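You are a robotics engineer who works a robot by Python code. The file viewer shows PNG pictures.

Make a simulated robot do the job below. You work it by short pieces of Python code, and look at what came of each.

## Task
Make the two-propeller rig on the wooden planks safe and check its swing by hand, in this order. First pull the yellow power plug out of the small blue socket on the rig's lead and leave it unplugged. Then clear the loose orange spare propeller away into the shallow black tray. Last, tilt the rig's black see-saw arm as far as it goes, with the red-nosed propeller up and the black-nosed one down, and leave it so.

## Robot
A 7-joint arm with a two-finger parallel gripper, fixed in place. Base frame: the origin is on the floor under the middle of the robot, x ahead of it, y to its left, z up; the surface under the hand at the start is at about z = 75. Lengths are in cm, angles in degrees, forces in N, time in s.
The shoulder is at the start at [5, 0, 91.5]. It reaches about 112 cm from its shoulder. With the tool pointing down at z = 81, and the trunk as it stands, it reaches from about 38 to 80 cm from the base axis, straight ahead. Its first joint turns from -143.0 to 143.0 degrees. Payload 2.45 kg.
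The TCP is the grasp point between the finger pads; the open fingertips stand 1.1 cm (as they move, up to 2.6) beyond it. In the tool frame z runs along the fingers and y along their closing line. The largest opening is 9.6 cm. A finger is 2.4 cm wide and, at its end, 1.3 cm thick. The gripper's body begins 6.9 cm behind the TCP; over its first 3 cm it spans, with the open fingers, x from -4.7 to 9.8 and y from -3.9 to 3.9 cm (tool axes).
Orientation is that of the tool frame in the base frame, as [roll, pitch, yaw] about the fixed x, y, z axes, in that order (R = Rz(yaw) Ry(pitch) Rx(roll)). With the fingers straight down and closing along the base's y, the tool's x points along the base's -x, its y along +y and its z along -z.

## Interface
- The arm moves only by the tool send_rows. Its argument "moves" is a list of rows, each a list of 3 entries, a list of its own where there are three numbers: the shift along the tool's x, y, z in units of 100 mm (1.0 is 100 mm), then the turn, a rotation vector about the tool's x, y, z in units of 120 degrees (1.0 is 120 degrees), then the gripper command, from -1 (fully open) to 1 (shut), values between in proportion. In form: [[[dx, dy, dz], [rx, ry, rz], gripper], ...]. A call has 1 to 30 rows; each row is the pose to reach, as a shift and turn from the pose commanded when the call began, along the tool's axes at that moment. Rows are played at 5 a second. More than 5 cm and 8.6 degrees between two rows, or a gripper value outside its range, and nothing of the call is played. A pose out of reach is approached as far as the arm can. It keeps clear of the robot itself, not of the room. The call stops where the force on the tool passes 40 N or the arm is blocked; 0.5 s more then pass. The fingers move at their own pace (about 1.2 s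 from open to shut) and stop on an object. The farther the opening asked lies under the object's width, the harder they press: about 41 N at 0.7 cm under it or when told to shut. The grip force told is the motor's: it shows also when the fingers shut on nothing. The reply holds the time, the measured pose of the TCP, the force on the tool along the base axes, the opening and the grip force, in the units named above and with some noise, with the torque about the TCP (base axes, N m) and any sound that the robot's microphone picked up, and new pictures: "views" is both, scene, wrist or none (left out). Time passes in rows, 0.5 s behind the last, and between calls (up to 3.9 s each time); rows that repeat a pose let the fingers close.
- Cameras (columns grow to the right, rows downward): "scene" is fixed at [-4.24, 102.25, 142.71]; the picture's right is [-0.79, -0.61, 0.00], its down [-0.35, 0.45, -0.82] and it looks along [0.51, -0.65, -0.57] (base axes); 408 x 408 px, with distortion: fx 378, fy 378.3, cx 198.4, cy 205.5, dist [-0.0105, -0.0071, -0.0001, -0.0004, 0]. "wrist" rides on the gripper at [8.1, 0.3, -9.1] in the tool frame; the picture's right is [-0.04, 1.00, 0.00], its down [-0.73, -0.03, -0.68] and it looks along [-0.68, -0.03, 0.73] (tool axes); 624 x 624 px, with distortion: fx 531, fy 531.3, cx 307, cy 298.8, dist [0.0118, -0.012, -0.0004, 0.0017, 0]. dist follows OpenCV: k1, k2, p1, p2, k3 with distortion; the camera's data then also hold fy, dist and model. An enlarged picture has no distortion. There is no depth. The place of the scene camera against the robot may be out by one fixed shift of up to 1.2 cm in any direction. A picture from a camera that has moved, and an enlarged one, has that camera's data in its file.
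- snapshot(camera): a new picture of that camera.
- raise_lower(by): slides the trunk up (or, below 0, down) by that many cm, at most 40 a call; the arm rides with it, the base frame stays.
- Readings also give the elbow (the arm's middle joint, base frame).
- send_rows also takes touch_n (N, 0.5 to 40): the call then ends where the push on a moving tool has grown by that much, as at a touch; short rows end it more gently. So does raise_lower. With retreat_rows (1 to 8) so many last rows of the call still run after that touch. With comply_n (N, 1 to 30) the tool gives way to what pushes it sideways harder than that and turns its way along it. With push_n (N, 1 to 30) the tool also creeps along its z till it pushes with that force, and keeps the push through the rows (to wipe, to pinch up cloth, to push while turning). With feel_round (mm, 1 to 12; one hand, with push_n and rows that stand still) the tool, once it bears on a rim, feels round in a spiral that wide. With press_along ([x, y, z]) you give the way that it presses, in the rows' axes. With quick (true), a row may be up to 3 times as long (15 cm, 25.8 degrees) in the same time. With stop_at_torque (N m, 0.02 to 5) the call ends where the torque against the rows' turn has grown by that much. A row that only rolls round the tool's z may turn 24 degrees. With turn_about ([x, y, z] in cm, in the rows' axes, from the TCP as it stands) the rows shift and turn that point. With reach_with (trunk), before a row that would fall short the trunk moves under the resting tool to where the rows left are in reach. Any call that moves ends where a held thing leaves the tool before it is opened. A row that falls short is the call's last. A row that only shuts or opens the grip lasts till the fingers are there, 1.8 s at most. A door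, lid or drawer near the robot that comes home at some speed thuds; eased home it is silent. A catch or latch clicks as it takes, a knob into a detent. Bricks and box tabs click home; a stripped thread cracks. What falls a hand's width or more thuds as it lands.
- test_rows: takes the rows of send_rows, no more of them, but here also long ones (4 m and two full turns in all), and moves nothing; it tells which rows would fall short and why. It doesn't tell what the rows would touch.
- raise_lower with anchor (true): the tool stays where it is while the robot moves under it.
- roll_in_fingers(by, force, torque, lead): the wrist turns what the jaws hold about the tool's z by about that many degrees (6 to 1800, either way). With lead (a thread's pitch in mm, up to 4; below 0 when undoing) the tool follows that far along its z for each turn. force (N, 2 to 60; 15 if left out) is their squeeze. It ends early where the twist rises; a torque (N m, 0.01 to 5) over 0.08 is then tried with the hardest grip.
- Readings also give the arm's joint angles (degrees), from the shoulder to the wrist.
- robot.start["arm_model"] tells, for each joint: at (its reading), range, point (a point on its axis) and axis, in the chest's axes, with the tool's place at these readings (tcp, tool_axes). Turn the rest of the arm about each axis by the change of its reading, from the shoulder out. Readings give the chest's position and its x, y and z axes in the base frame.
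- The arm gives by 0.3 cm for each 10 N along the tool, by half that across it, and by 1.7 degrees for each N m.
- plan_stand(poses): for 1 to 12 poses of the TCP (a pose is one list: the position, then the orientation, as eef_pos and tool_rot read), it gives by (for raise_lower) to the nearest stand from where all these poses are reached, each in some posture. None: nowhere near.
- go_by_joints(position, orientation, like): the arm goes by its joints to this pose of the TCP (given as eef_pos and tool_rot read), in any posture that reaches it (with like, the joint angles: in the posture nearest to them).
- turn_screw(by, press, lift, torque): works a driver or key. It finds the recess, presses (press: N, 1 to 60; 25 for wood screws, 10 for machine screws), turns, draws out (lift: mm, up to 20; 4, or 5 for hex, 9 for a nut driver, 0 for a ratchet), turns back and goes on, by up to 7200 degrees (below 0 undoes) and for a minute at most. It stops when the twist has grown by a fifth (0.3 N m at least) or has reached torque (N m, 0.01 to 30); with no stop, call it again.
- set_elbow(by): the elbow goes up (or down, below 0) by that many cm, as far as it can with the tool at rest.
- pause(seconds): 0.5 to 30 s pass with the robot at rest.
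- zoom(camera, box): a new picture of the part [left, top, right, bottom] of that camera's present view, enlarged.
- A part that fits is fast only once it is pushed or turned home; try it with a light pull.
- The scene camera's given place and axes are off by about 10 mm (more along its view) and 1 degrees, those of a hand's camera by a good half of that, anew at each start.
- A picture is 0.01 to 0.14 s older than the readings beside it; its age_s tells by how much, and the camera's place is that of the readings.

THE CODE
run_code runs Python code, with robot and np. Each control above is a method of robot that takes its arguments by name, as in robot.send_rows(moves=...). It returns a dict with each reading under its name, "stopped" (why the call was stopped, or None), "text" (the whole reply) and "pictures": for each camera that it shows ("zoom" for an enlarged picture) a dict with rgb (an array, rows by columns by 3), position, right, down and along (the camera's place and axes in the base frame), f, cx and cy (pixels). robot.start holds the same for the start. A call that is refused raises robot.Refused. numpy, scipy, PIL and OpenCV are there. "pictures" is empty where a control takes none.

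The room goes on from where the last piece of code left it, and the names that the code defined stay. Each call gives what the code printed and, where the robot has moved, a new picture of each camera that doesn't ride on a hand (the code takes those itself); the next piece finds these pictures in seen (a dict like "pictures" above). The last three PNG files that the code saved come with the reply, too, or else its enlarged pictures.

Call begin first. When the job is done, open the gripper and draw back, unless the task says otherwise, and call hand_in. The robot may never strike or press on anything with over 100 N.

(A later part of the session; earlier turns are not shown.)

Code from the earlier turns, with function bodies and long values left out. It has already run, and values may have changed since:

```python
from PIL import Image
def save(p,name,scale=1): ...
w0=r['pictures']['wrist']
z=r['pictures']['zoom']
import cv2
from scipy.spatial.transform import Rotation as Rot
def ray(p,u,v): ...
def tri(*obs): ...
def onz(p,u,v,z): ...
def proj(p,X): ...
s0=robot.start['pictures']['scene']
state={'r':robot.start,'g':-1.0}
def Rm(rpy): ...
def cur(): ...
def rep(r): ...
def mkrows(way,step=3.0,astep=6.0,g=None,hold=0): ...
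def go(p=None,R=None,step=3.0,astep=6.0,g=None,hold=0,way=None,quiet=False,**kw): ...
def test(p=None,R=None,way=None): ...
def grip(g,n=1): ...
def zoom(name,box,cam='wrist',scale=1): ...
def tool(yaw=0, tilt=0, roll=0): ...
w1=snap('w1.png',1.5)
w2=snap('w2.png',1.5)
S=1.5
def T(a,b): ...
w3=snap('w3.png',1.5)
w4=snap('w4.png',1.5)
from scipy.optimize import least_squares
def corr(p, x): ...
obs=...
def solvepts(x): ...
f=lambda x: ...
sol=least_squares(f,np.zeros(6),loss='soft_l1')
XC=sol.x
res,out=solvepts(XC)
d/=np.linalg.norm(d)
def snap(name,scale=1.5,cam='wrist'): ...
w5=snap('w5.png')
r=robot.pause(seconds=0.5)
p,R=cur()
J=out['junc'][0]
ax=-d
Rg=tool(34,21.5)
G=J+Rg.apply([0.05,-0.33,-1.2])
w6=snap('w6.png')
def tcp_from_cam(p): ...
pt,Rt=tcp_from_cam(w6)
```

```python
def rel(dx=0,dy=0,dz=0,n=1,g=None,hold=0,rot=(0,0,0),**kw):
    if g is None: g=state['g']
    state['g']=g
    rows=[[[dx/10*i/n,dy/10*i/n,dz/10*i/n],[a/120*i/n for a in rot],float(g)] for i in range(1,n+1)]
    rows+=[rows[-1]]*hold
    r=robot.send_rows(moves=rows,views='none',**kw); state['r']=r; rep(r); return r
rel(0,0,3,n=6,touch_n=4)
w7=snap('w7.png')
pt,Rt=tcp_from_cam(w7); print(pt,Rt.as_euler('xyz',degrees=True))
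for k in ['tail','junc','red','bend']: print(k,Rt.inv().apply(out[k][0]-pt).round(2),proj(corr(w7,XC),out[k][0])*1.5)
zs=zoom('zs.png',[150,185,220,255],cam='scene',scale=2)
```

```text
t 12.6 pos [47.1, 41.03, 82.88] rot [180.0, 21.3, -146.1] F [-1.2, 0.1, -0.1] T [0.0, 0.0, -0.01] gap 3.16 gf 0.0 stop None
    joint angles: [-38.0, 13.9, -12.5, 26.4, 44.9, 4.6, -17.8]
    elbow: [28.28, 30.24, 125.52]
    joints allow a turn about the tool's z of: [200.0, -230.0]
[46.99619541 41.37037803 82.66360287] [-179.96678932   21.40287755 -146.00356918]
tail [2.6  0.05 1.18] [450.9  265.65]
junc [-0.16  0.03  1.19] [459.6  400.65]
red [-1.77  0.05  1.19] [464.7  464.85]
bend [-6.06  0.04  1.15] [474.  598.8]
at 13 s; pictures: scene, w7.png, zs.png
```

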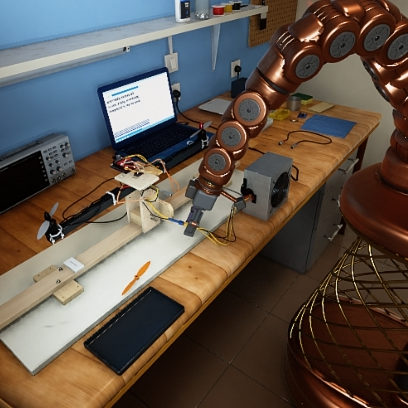

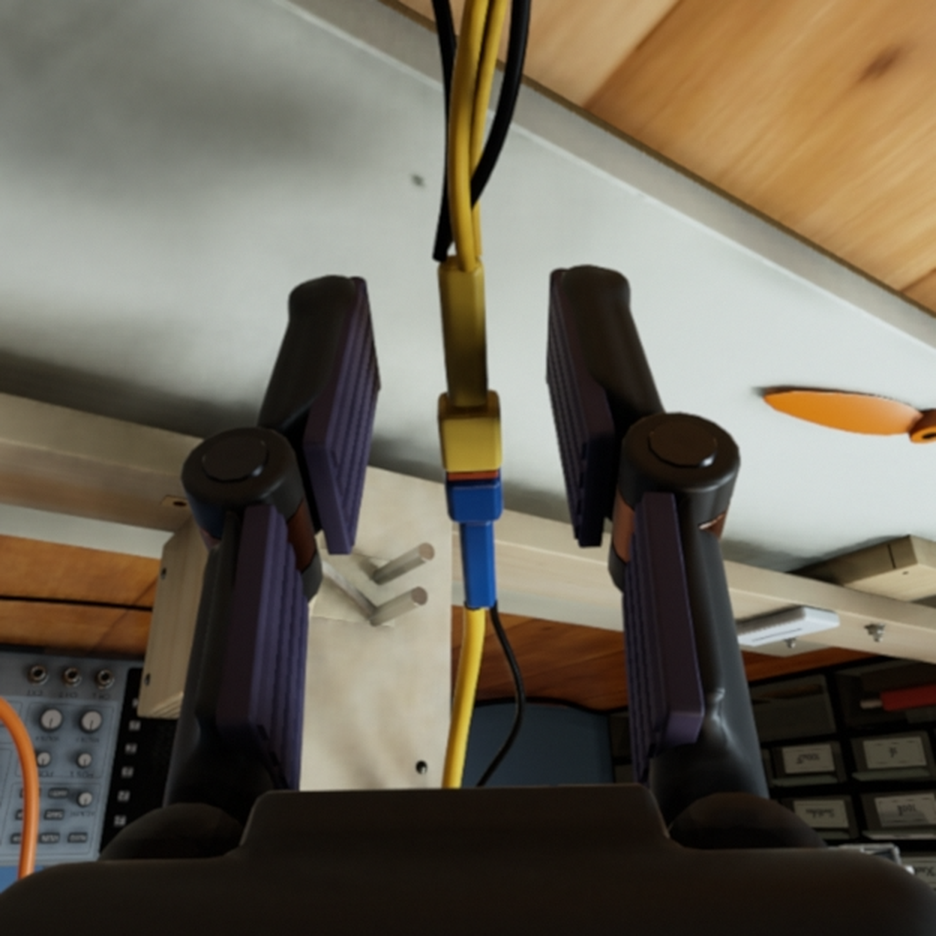

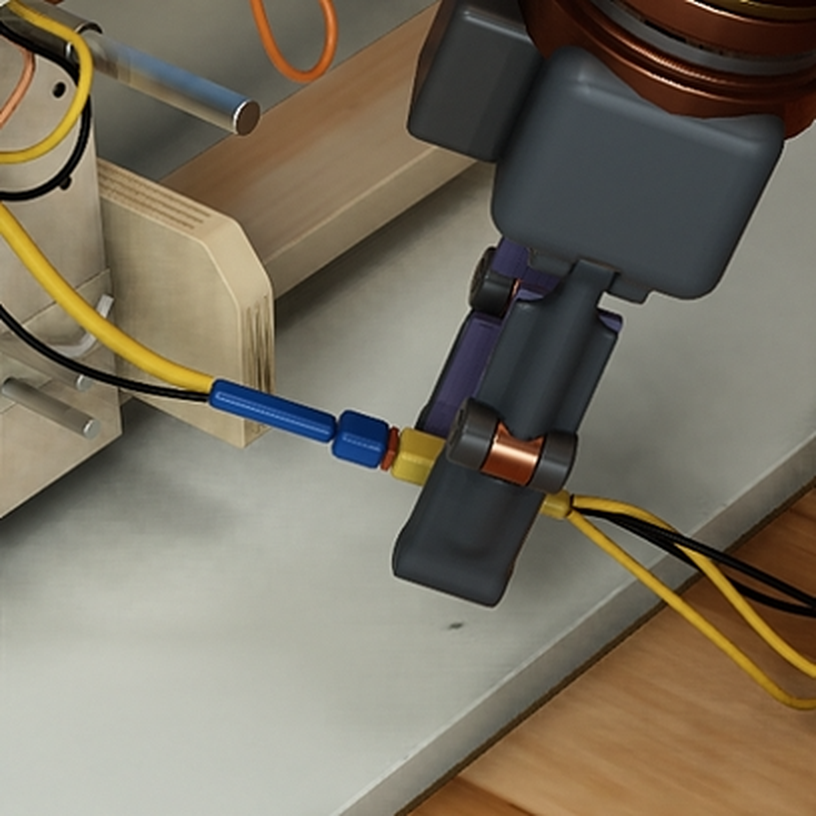

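```python
rel(-0.2,0.1,0,n=1,hold=1)
grip(0.65); grip(1.0,3)
w8=snap('w8.png')
zs=zoom('zs.png',[150,185,220,255],cam='scene',scale=2)
```

```text
t 13.0 pos [47.18, 41.23, 82.86] rot [180.0, 21.4, -146.1] F [-0.4, 0.6, -0.5] T [-0.01, -0.01, 0.0] gap 3.16 gf 0.1 stop None
    joint angles: [-37.9, 13.9, -12.8, 26.3, 45.1, 4.7, -17.4]
    elbow: [28.33, 30.11, 125.66]
    joints allow a turn about the tool's z of: [200.0, -230.0]
t 13.6 pos [47.19, 41.22, 82.83] rot [180.0, 21.3, -146.1] F [0.1, -0.3, 0.0] T [-0.01, -0.01, 0.0] gap 1.67 gf 0.2 stop None
    mean force: [0.14, -0.22, -0.01]
    joint angles: [-37.9, 14.0, -12.8, 26.3, 45.1, 4.7, -17.4]
    elbow: [28.33, 30.11, 125.66]
    joints allow a turn about the tool's z of: [200.0, -230.0]
t 15.0 pos [47.19, 41.24, 82.81] rot [180.0, 21.3, -146.1] F [-0.8, 0.2, -0.3] T [0.0, 0.0, 0.01] gap 1.08 gf 40.5 stop None
    mean force: [-0.01, -0.02, 0.07]
    joint angles: [-37.8, 14.0, -12.9, 26.2, 45.1, 4.7, -17.3]
    elbow: [28.41, 30.43, 125.41]
    joints allow a turn about the tool's z of: [200.0, -230.0]
at 15 s; pictures: scene, w8.png, zs.png
```

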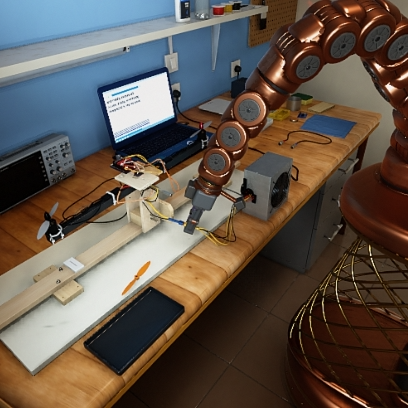

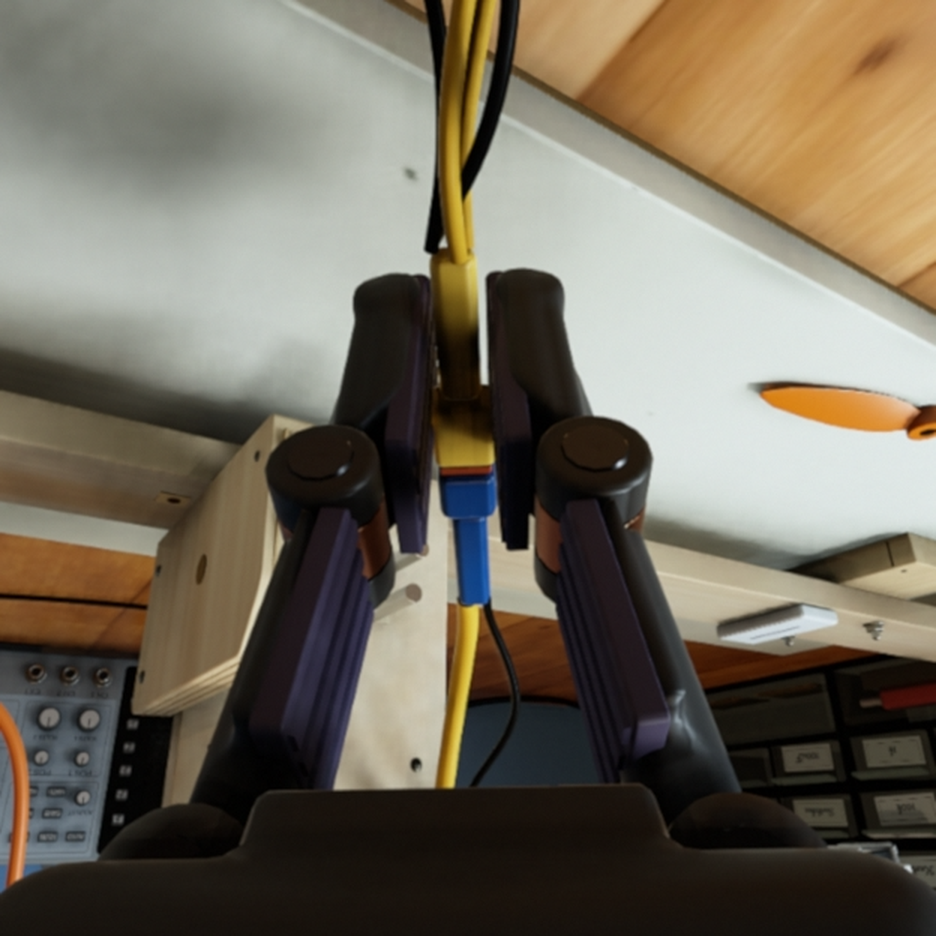

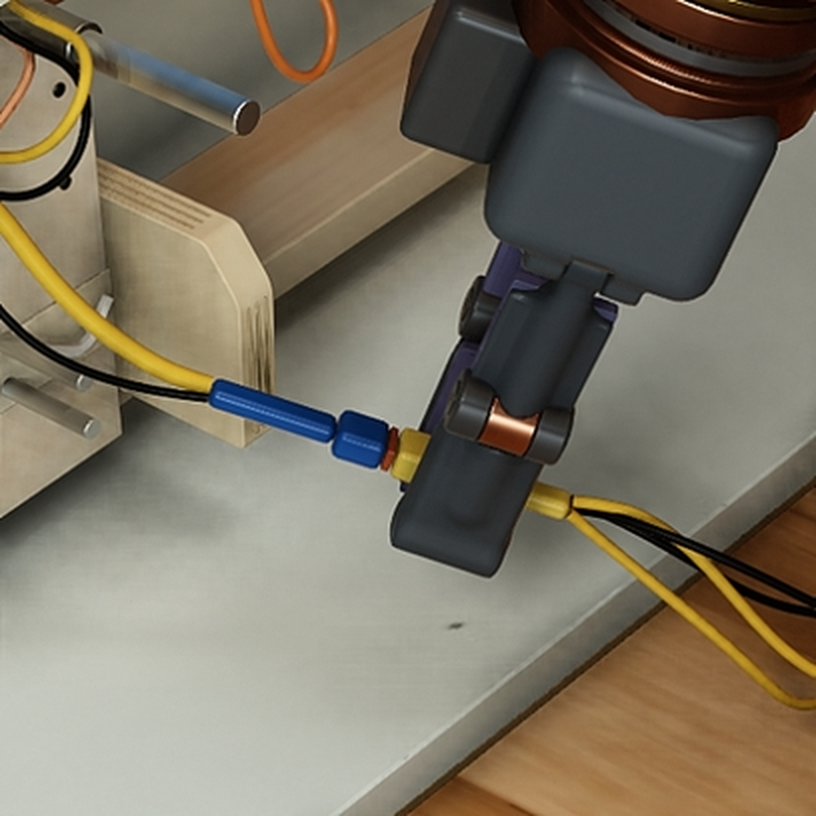

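```python
r=rel(1.5,0,0,n=15,hold=2,touch_n=25)
w9=snap('w9.png')
zs=zoom('zs.png',[150,185,220,255],cam='scene',scale=2)
```

```text
t 18.6 pos [46.18, 40.71, 82.53] rot [-179.9, 22.1, -146.2] F [4.8, 2.4, 4.0] T [0.1, -0.16, 0.01] gap 1.08 gf 40.4 stop None
    mean force: [5.61, 3.06, 4.11]
    joint angles: [-40.7, 13.7, -10.4, 27.3, 44.7, 3.2, -19.3]
    elbow: [27.95, 29.97, 125.8]
    joints allow a turn about the tool's z of: [200.0, -240.0]
at 20 s; pictures: scene, w9.png, zs.png
```

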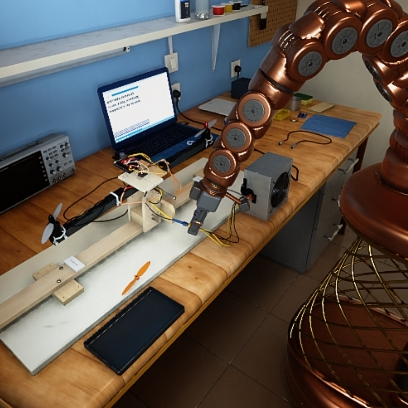

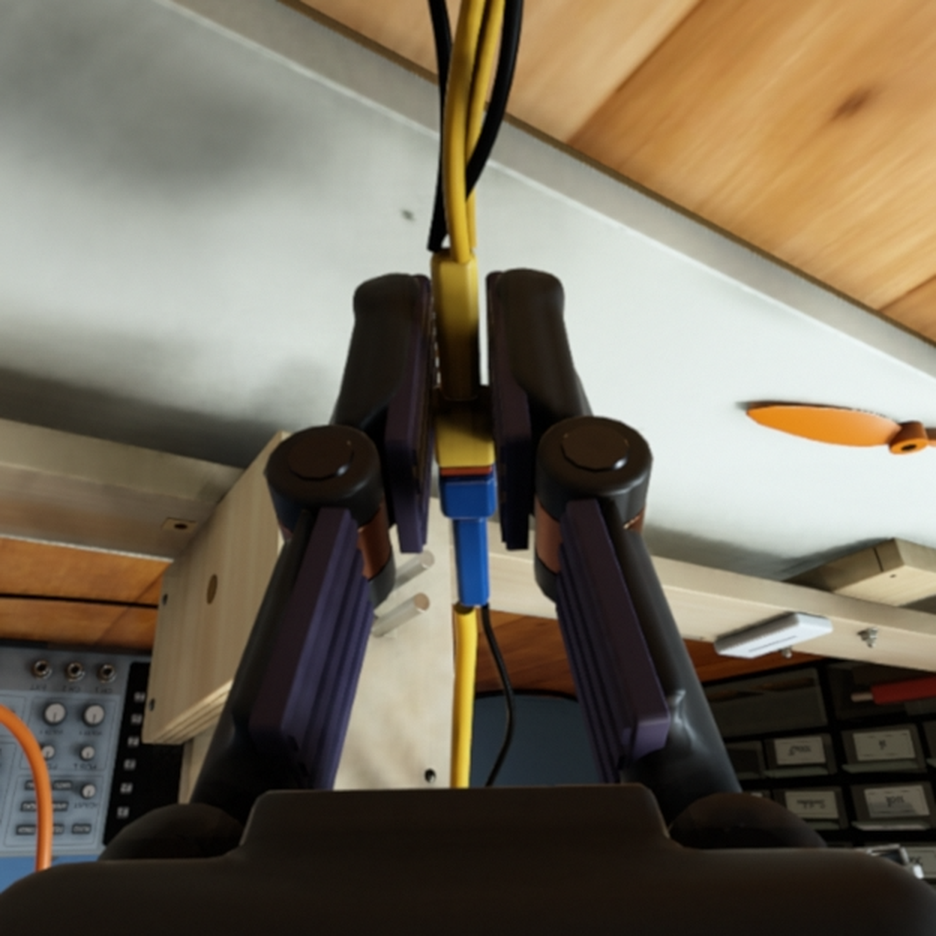

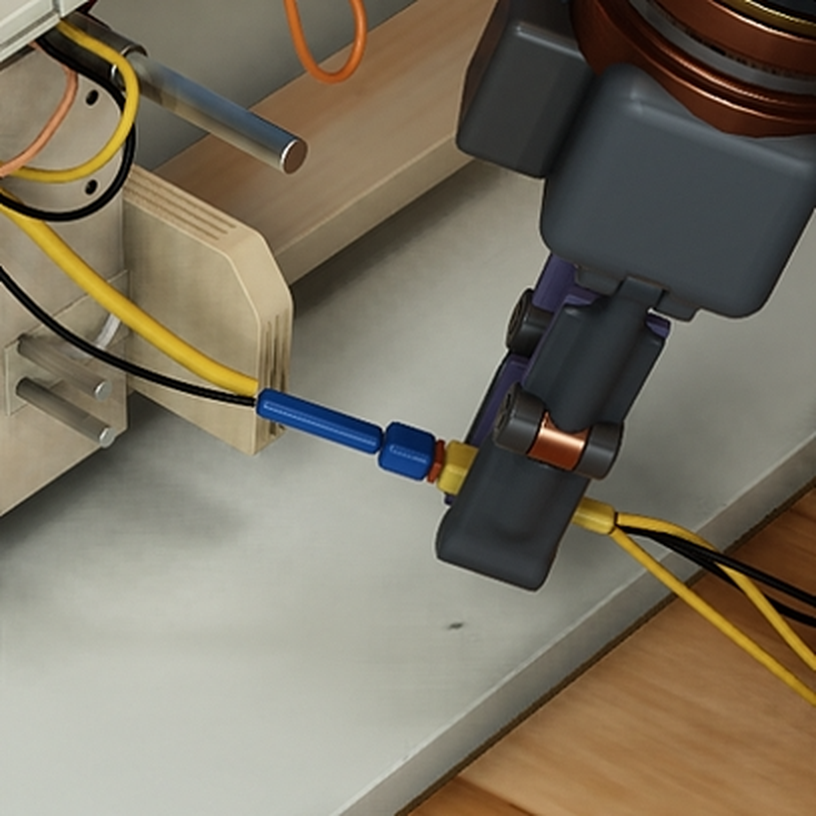

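```python
z2=zoom('z2.png',[20,120,260,360],cam='scene',scale=2.2)
a=z['rgb'].astype(float).mean(2); b=z2['rgb'].astype(float).mean(2)
im=np.stack([a,b,b],2).clip(0,255).astype(np.uint8)
Image.fromarray(im).resize((1020,1020),Image.LANCZOS).save('diff.png')
r=robot.pause(seconds=1); state['r']=r; rep(r)
```

```text
t 25.6 pos [46.18, 40.72, 82.53] rot [-180.0, 22.1, -146.2] F [4.8, 3.2, 4.6] T [0.11, -0.16, -0.01] gap 1.08 gf 40.9 stop None
    mean force: [5.34, 3.52, 4.95]
    joint angles: [-40.7, 13.7, -10.4, 27.3, 44.7, 3.2, -19.3]
    elbow: [27.95, 29.97, 125.8]
at 26 s; pictures: scene, z2.png, diff.png
```

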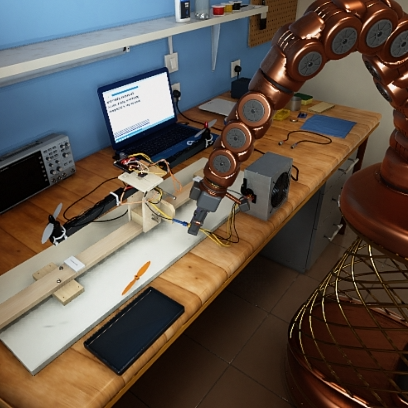

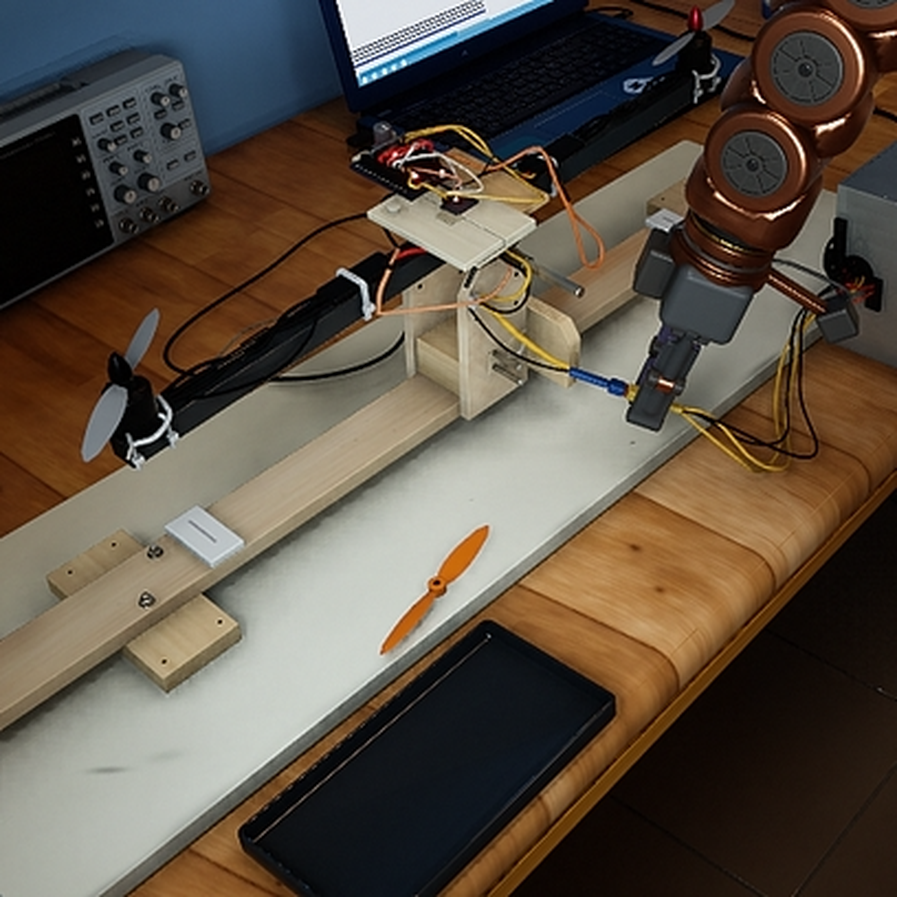

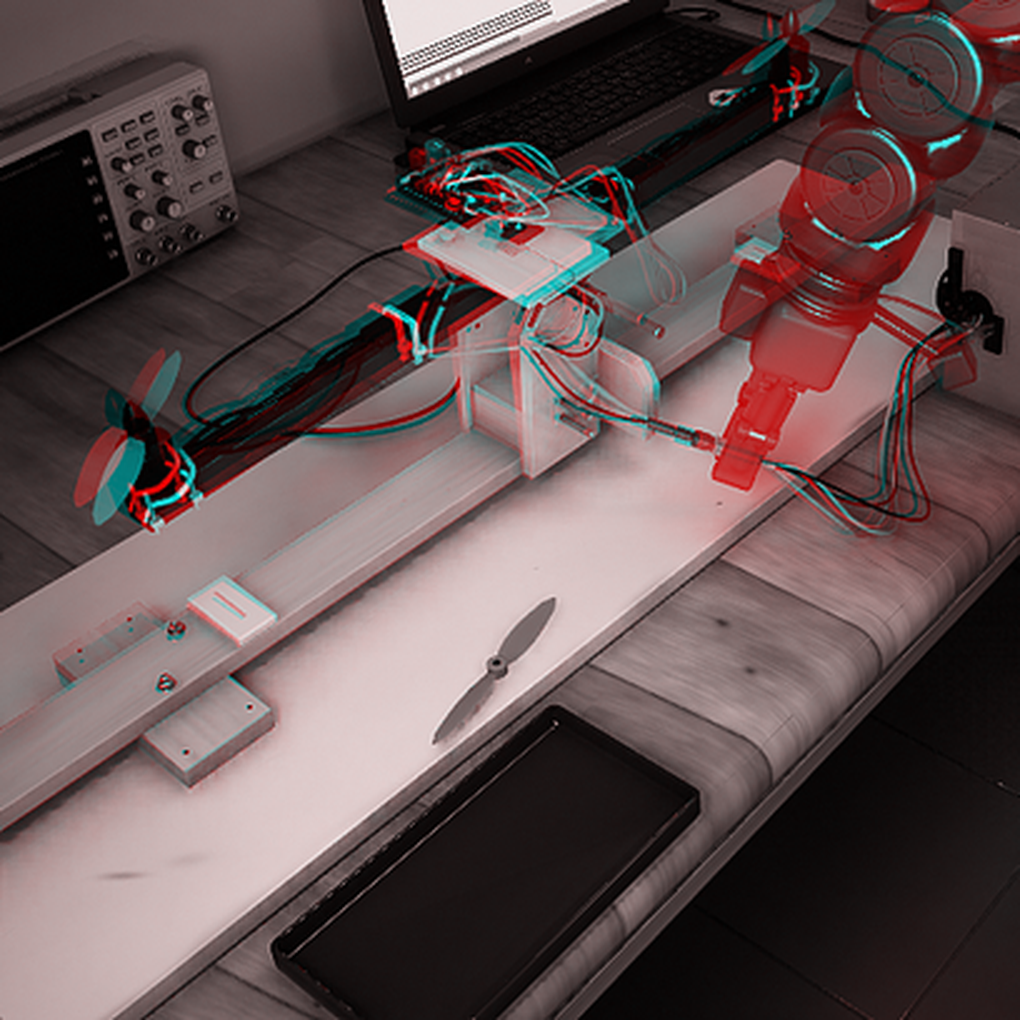

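```python
r=rel(-1.5,0,0,n=12,hold=4)
z3=zoom('z3.png',[20,120,260,360],cam='scene',scale=2.2)
def diff(a,b,name='diff.png'):
    a=a['rgb'].astype(float).mean(2); b=b['rgb'].astype(float).mean(2); b*=a.mean()/b.mean()
    Image.fromarray(np.stack([a,b,b],2).clip(0,255).astype(np.uint8)).resize((1020,1020),Image.LANCZOS).save(name)
diff(z,z3)
def TT(*l): return tri(*[(corr(p,XC),(u+.5)/S-.5,(v+.5)/S-.5) for p,u,v in l])
print('anchor',TT((w4,411,600),(w2,577,680),(w6,437,742),(w1,586,585)))
print('lead mid',TT((w4,426,500),(w2,515,585)))
print('foot corner top',TT((w3,750,580),(w5,799,437),(w6,879,489)))
print('bracket top front',TT((w3,362,460),(w2,430,585),(w1,474,478)))
print('pin1',TT((w4,401,392),(w7,427,551),(w3,417,487)),'pin2',TT((w4,396,421),(w7,420,595),(w3,415,503)))
for uv in [(186,95),(250,95),(205,218),(260,217)]: print('foot w0',onz(corr(w0,XC),*uv,78))
```

```text
t 33.1 pos [47.19, 41.31, 82.83] rot [-179.9, 21.2, -146.0] F [-0.8, -1.3, -3.1] T [-0.05, 0.04, 0.04] gap 1.08 gf 40.8 stop None
    mean force: [-1.97, -0.83, -1.99]
    joint angles: [-37.6, 13.9, -13.1, 26.2, 44.8, 4.9, -16.9]
    elbow: [28.15, 30.74, 125.68]
    joints allow a turn about the tool's z of: [200.0, -230.0]
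anchor (array([57.84, 47.07, 88.95]), [0.03, 0.17, 0.16, 0.28])
lead mid (array([54.51, 46.04, 86.01]), [0.28, 0.28])
foot corner top (array([56.02, 71.28, 76.76]), [0.18, 0.08, 0.1])
bracket top front (array([54.73, 41.57, 82.98]), [0.45, 0.14, 0.35])
pin1 (array([55.72, 45.48, 81.41]), [0.08, 0.14, 0.08]) pin2 (array([55.58, 45.23, 82.77]), [0.09, 0.08, 0.01])
foot w0 [54.02 10.42 78.  ]
foot w0 [54.34 16.04 78.  ]
foot w0 [66.97  9.68 78.  ]
foot w0 [67.18 15.45 78.  ]
at 33 s; pictures: scene, z3.png, diff.png
```

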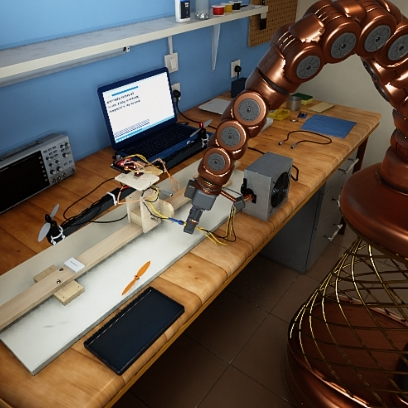

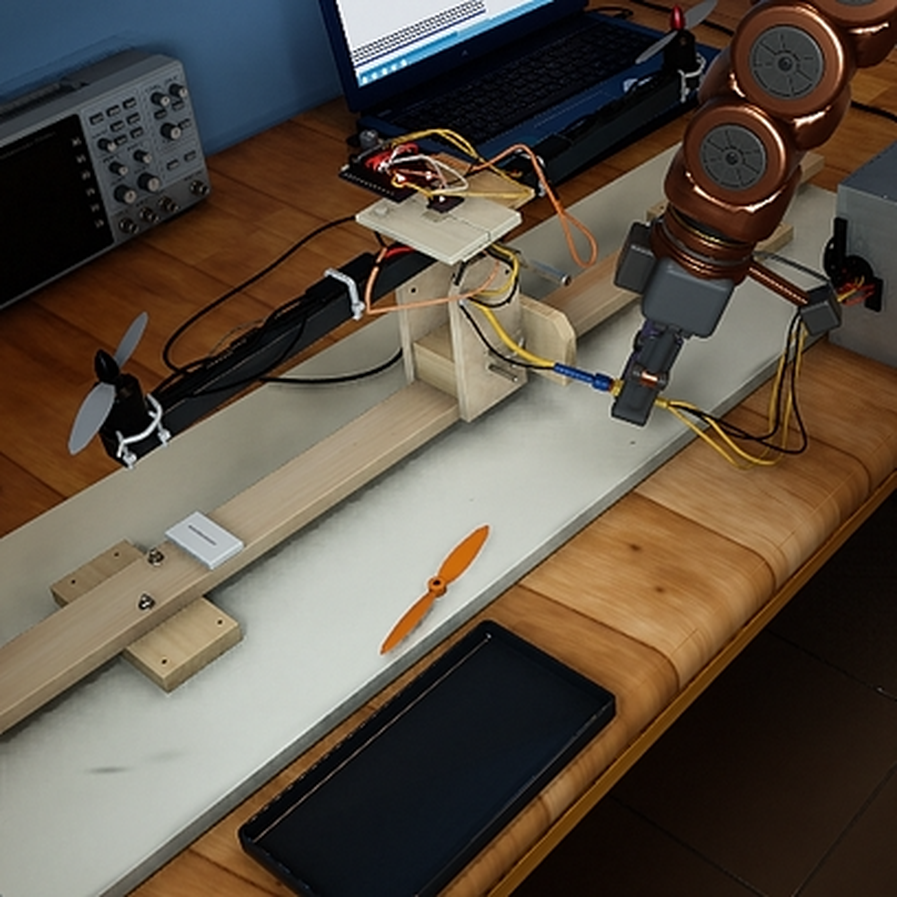

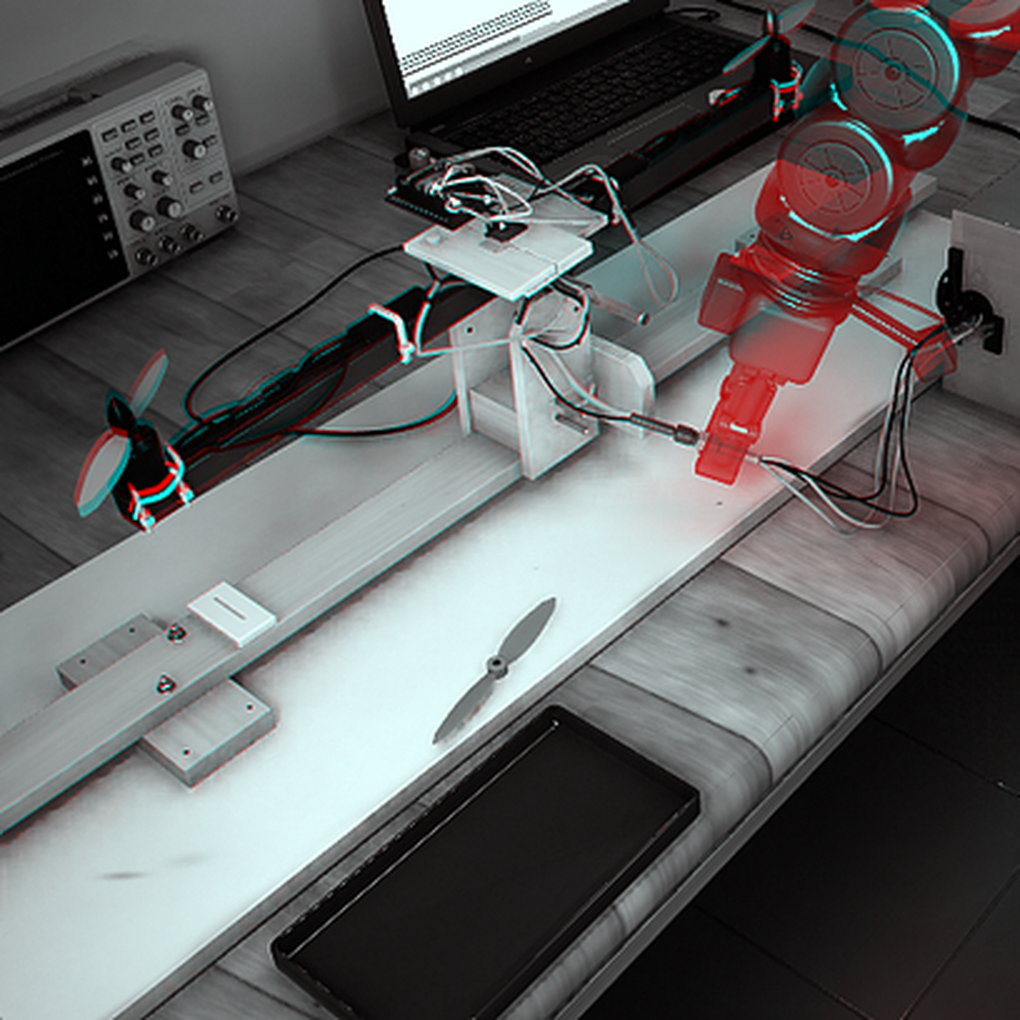

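```python
def ft(r,lab=''):
    import re
    R=Rm(r['tool_rot']); F=np.array(r.get('mean force',r['contact_force']),float); Tq=np.array(r['wrist_torque'],float)
    print(lab,'pos',r['eef_pos'],'rot',r['tool_rot'],'F',F.round(1),'Ftool',R.inv().apply(F).round(1),'Ttool',R.inv().apply(Tq).round(2),'gap',r['finger_gap'],r['stopped'] or '', [l for l in r['text'].split('\n') if 'sound' in l.lower() or 'hear' in l.lower()] or '')
def relq(dx=0,dy=0,dz=0,n=1,g=None,hold=4,rot=(0,0,0),lab='',**kw):
    if g is None: g=state['g']
    state['g']=g
    rows=[[[dx/10*i/n,dy/10*i/n,dz/10*i/n],[a/120*i/n for a in rot],float(g)] for i in range(1,n+1)]
    rows+=[rows[-1]]*hold
    r=robot.send_rows(moves=rows,views='none',**kw); state['r']=r; ft(r,lab); return r
relq(0.15,0,0,lab='neutral')
relq(0,-0.5,0,n=3,lab='y-0.5',touch_n=6)
relq(0,0,0.5,n=3,lab='z+0.5',touch_n=6)
zs=zoom('zs.png',[130,170,220,260],cam='scene',scale=2.2)
```

```text
neutral pos [46.99, 41.3, 82.9] rot [180.0, 21.3, -146.1] F [-0.9 -0.3  0.2] Ftool [ 0.7  0.2 -0.5] Ttool [-0.03  0.05 -0.04] gap 1.08  
y-0.5 pos [47.2, 40.8, 82.71] rot [-179.9, 21.3, -146.1] F [-0.1  0.6 -0.3] Ftool [-0.1  0.5  0.4] Ttool [-0.02  0.03 -0.06] gap 1.08  
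z+0.5 pos [47.42, 40.95, 82.37] rot [-179.9, 21.4, -146.1] F [-0.1  0.5  0.8] Ftool [-0.5  0.5 -0.7] Ttool [ 0.01 -0.01 -0.02] gap 1.08
at 37 s; pictures: scene, zs.png
```

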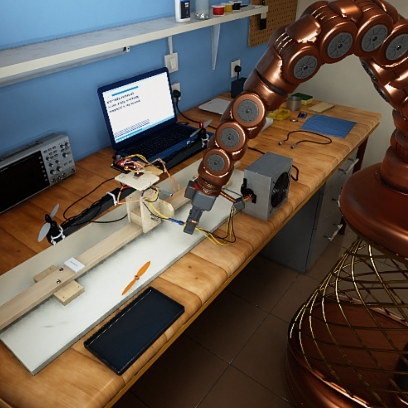

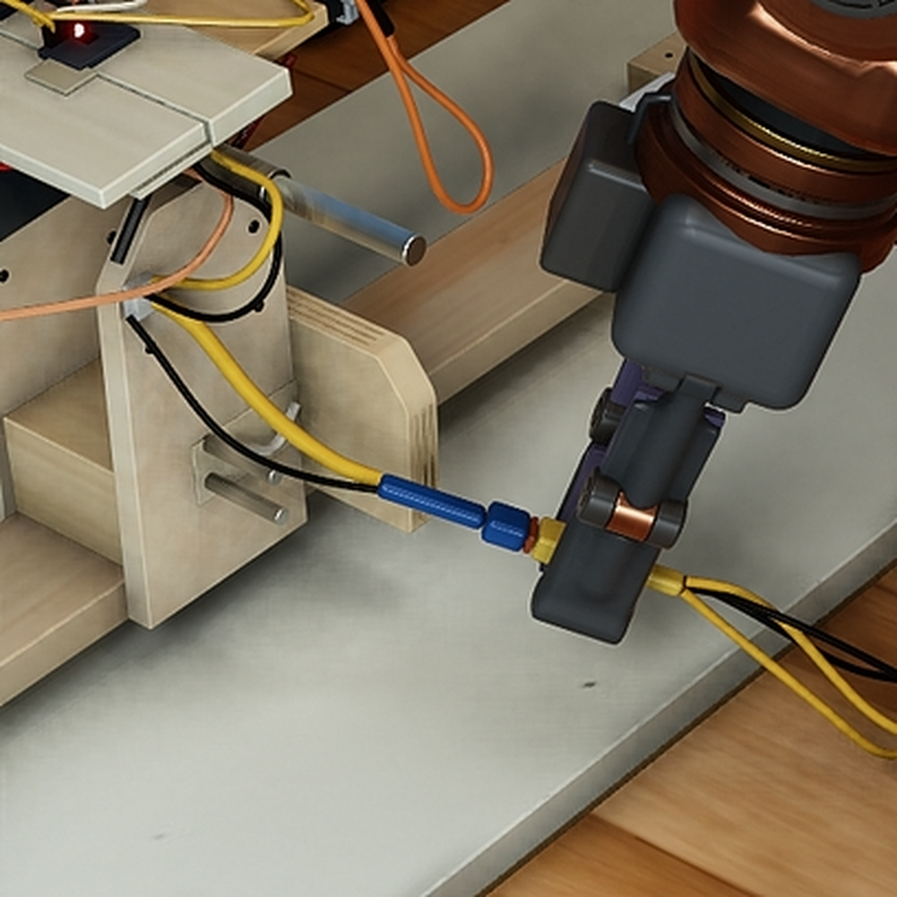

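```python
for uv in [(267,221),(242,211),(287,196)]: print('psu bottom',onz(s0,*uv,75.5))
for uv in [(243,170),(269,152),(293,158),(271,178)]: print('psu top',onz(s0,*uv,89.5))
A=np.array([57.84,47.07,88.95]); BIAS=np.array([-0.15,0.28,-0.15])
def plugpose(th,ps,L,tilt,yaw):
    t,s=np.radians([th,ps]); Jp=A-L*np.array([np.cos(t)*np.cos(s),np.cos(t)*np.sin(s),np.sin(t)])
    R=tool(yaw,tilt); return Jp-R.apply([0.04,0,1.19])-BIAS,R
p,R=cur(); Jn=p+BIAS+R.apply([0.04,0,1.19]); v=A-Jn
print('now',Jn,np.linalg.norm(v),np.degrees(np.arcsin(v[2]/np.linalg.norm(v))),np.degrees(np.arctan2(v[1],v[0])))
print(plugpose(43,44,14,40,44)[0]); test(*plugpose(43,44,14,40,44))
r=go(*plugpose(38.5,37,13.9,31,39),step=0.3,astep=1.2,hold=4,touch_n=6,quiet=True); ft(r)
zs=zoom('zs.png',[130,170,220,260],cam='scene',scale=2.2)
```

```text
psu bottom [34.78 18.77 75.5 ]
psu bottom [43.41 18.96 75.5 ]
psu bottom [36.35  2.76 75.5 ]
psu top [44.26 18.78 89.5 ]
psu top [44.02  3.94 89.5 ]
psu top [36.23  3.04 89.5 ]
psu top [35.66 17.87 89.5 ]
now [47.60064048 41.44967888 81.0974502 ] 14.074623666414404 33.912249044288096 28.762110992342663
[50.09652086 39.1673558  80.48932735]
every row is in reach
 pos [48.78, 39.85, 81.42] rot [179.6, 30.8, -141.1] F [-2.   0.1  0.3] Ftool [ 1.1  1.4 -1. ] Ttool [-0.01  0.14 -0.04] gap 1.08
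at 40 s; pictures: scene, zs.png
```

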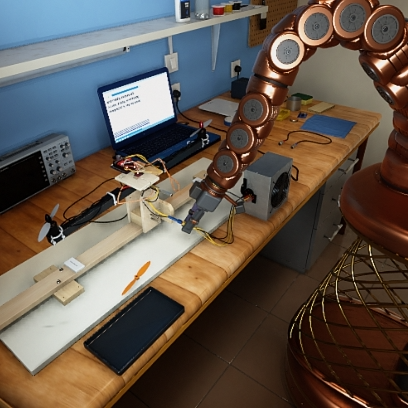

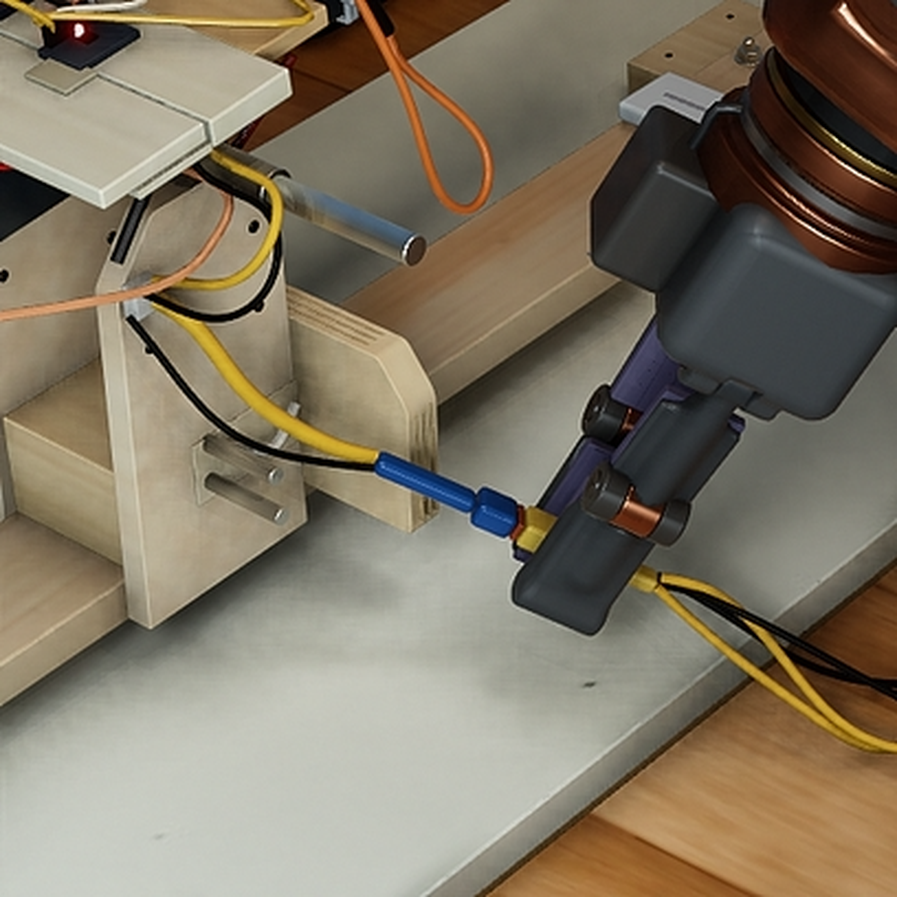

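```python
r=go(*plugpose(44,43,13.95,34,48),step=0.3,astep=1.2,hold=4,touch_n=6,quiet=True); ft(r)
zs=zoom('zs.png',[130,170,220,260],cam='scene',scale=2.2)
w10=snap('w10.png')
```

```text
pos [50.29, 39.34, 80.53] rot [-179.4, 34.1, -131.8] F [-3.6  0.8  0.4] Ftool [ 1.3  3.2 -1.4] Ttool [-0.04  0.14  0.01] gap 1.08
at 43 s; pictures: scene, zs.png, w10.png
```

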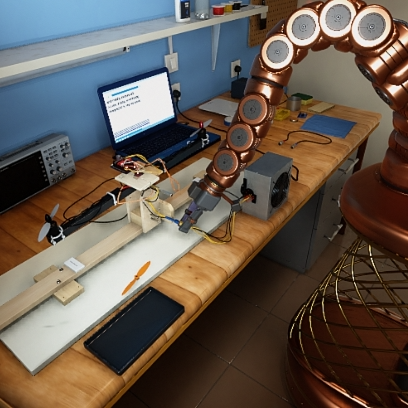

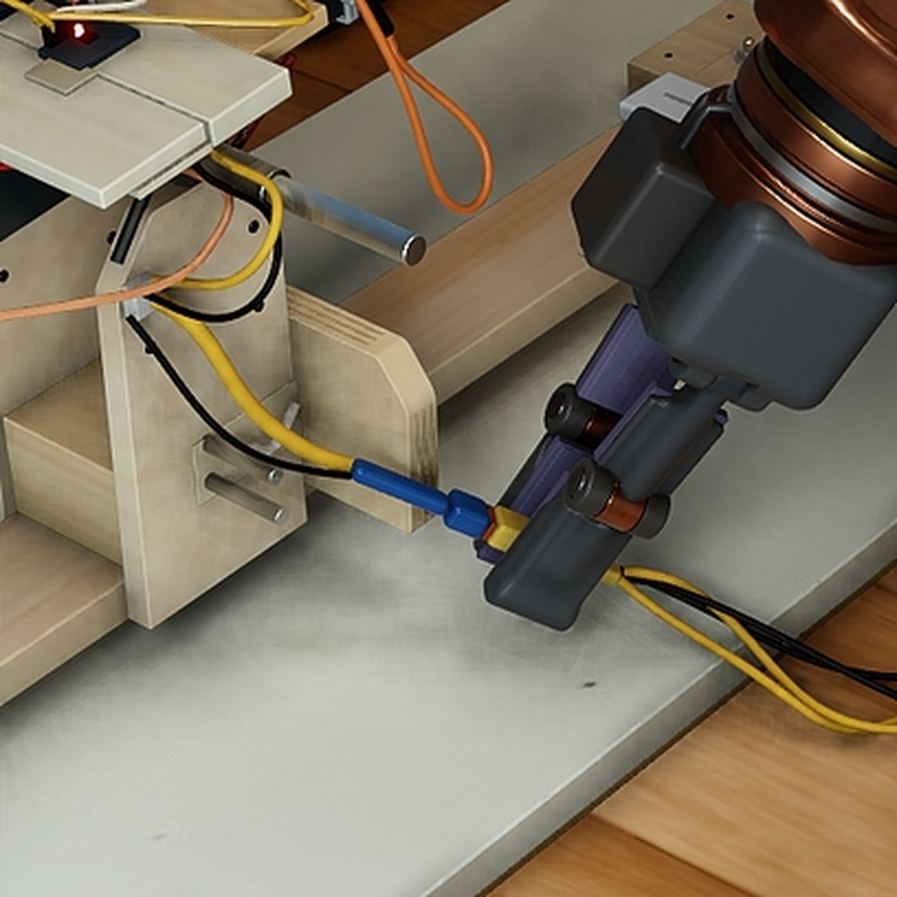

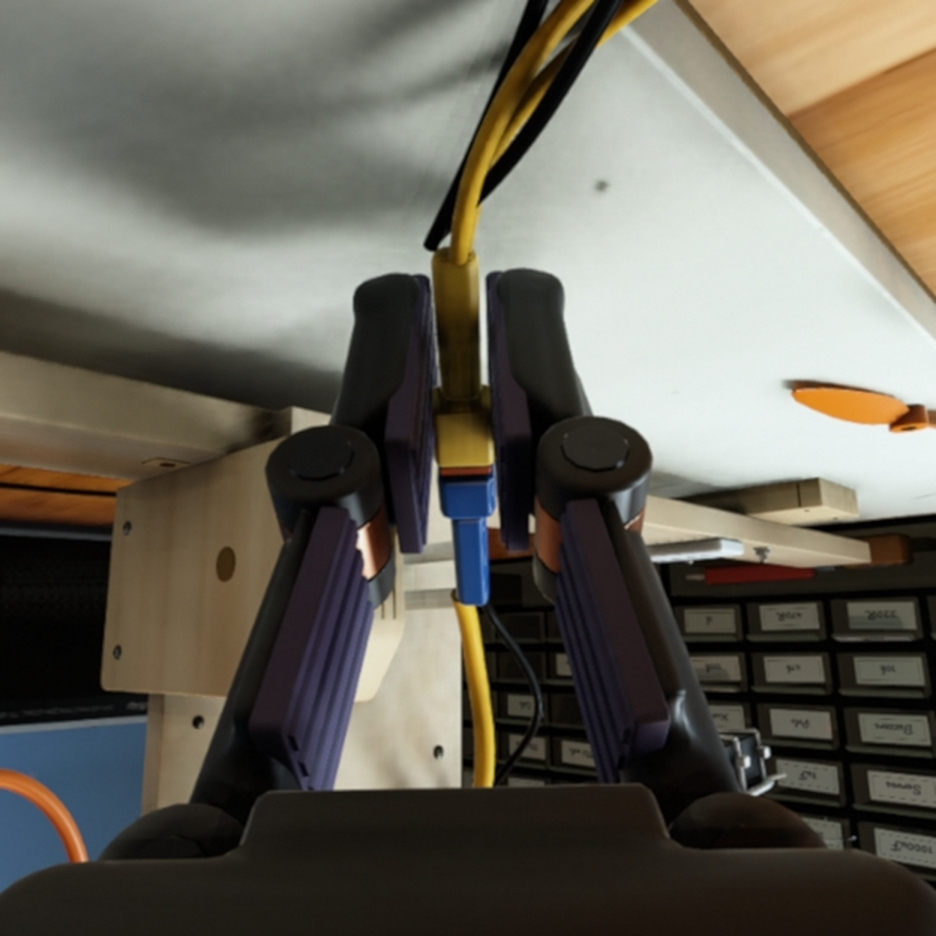

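```python
def axle():
    p=robot.zoom(camera='scene',box=[130,170,220,260])['pictures']['zoom']; return p
zref=axle()
def gray(p): return cv2.cvtColor(p['rgb'].astype(np.uint8),cv2.COLOR_RGB2GRAY).astype(np.float32)
def track(p,box=(20,60,90,100)):
    l,t,r,b=box; T=gray(zref)[t:b,l:r]; m=cv2.matchTemplate(gray(p),T,cv2.TM_CCOEFF_NORMED); _,mx,_,loc=cv2.minMaxLoc(m); return (loc[0]-l,loc[1]-t,round(mx,2))
for i in range(4):
    r=relq(0.3,0,0,n=3,hold=3,lab=f'pull{i}',touch_n=15)
    zz=axle(); tr=track(zz); print('   platform shift px',tr)
    if abs(tr[0])>8: break
save(zz,'zs.png',2.2)
w11=snap('w11.png')
```

```text
pull0 pos [50.16, 39.4, 80.55] rot [-179.4, 34.4, -131.8] F [0.  3.2 3.8] Ftool [-4.1  2.1 -1.8] Ttool [-0.01 -0.    0.02] gap 1.08  
   platform shift px (0, 0, 1.0)
pull1 pos [50.15, 39.29, 80.46] rot [-179.4, 34.5, -131.7] F [1.4 4.2 6.6] Ftool [-7.   1.7 -3.2] Ttool [-0.03 -0.07  0.01] gap 1.08  
   platform shift px (0, 0, 1.0)
pull2 pos [49.77, 39.02, 79.96] rot [-179.7, 34.2, -131.9] F [-0.7  0.4  0.5] Ftool [-0.1  0.8 -0.5] Ttool [ 0.04 -0.01  0.05] gap 1.08  ['heard: pop']
   platform shift px (0, 0, 1.0)
pull3 pos [49.74, 38.91, 79.72] rot [-179.7, 34.2, -131.9] F [-0.2  0.4  1. ] Ftool [-0.7  0.4 -0.7] Ttool [-0.03  0.1   0.06] gap 1.08  
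   platform shift px (0, 0, 1.0)
at 50 s; pictures: scene, zs.png, w11.png
```

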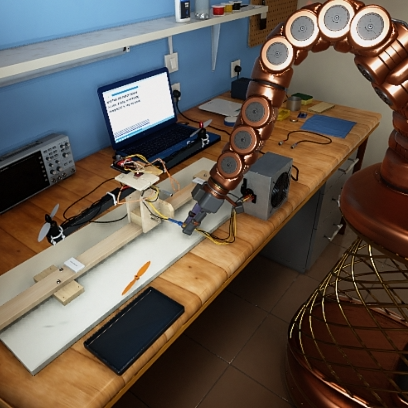

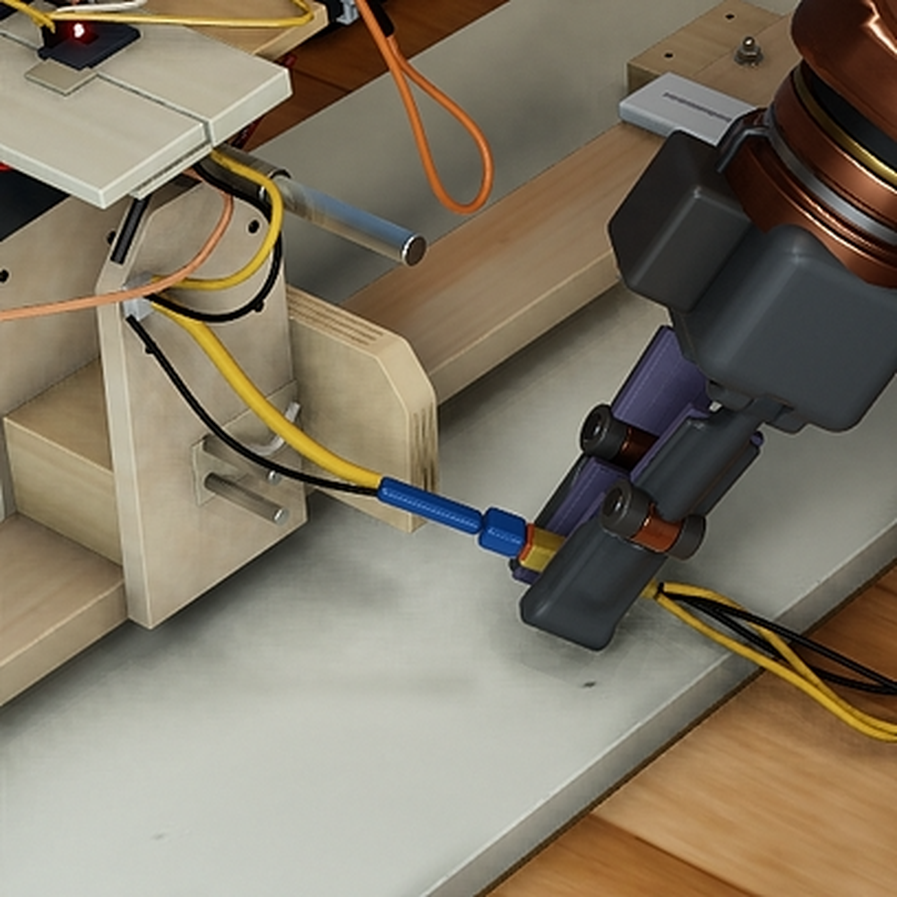

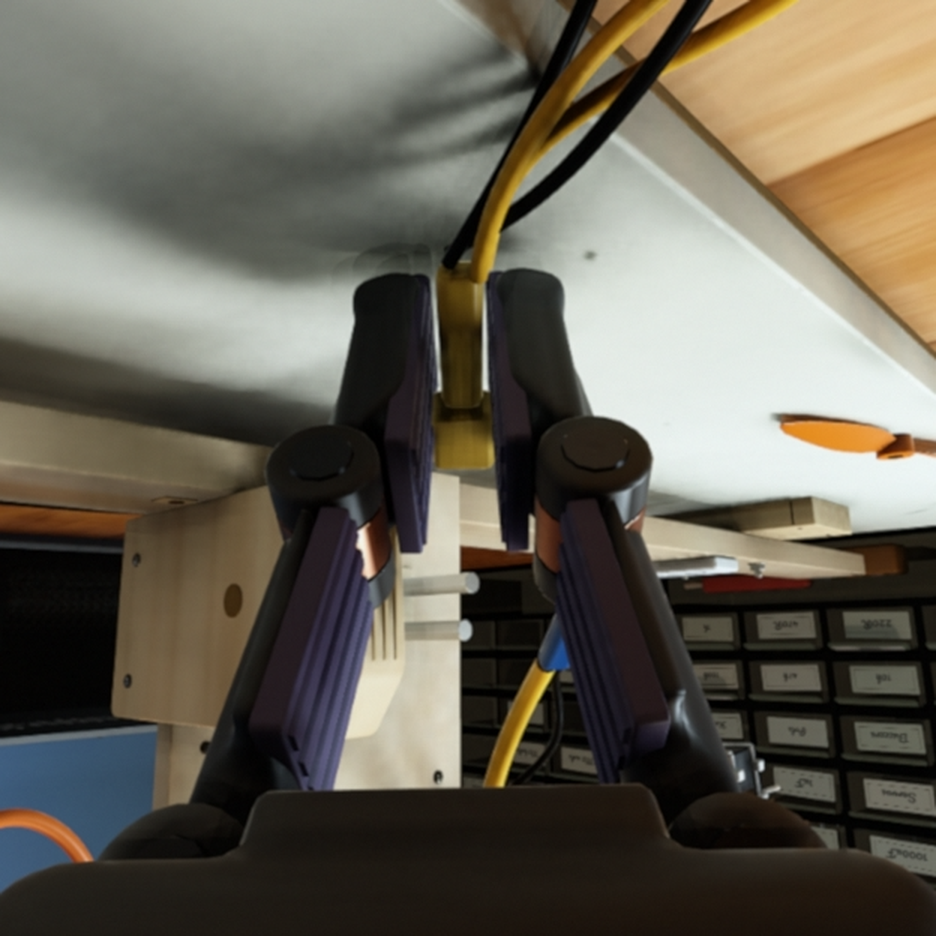

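```python
p,R=cur()
r=go(way=[(p+np.array([-1.2,-2.5,0.5]),R),([47.5,34.5,81.5],tool(48,10))],step=0.6,astep=2.5,hold=3,touch_n=6,quiet=True); ft(r)
zs=zoom('zs.png',[150,170,260,280],cam='scene',scale=2.2)
w12=snap('w12.png')
```

```text
pos [47.54, 34.43, 81.46] rot [179.6, 10.0, -132.2] F [ 0.2  0.3 -0.1] Ftool [-0.4  0.1  0.1] Ttool [-0.01 -0.02  0.08] gap 1.08
at 56 s; pictures: scene, zs.png, w12.png
```

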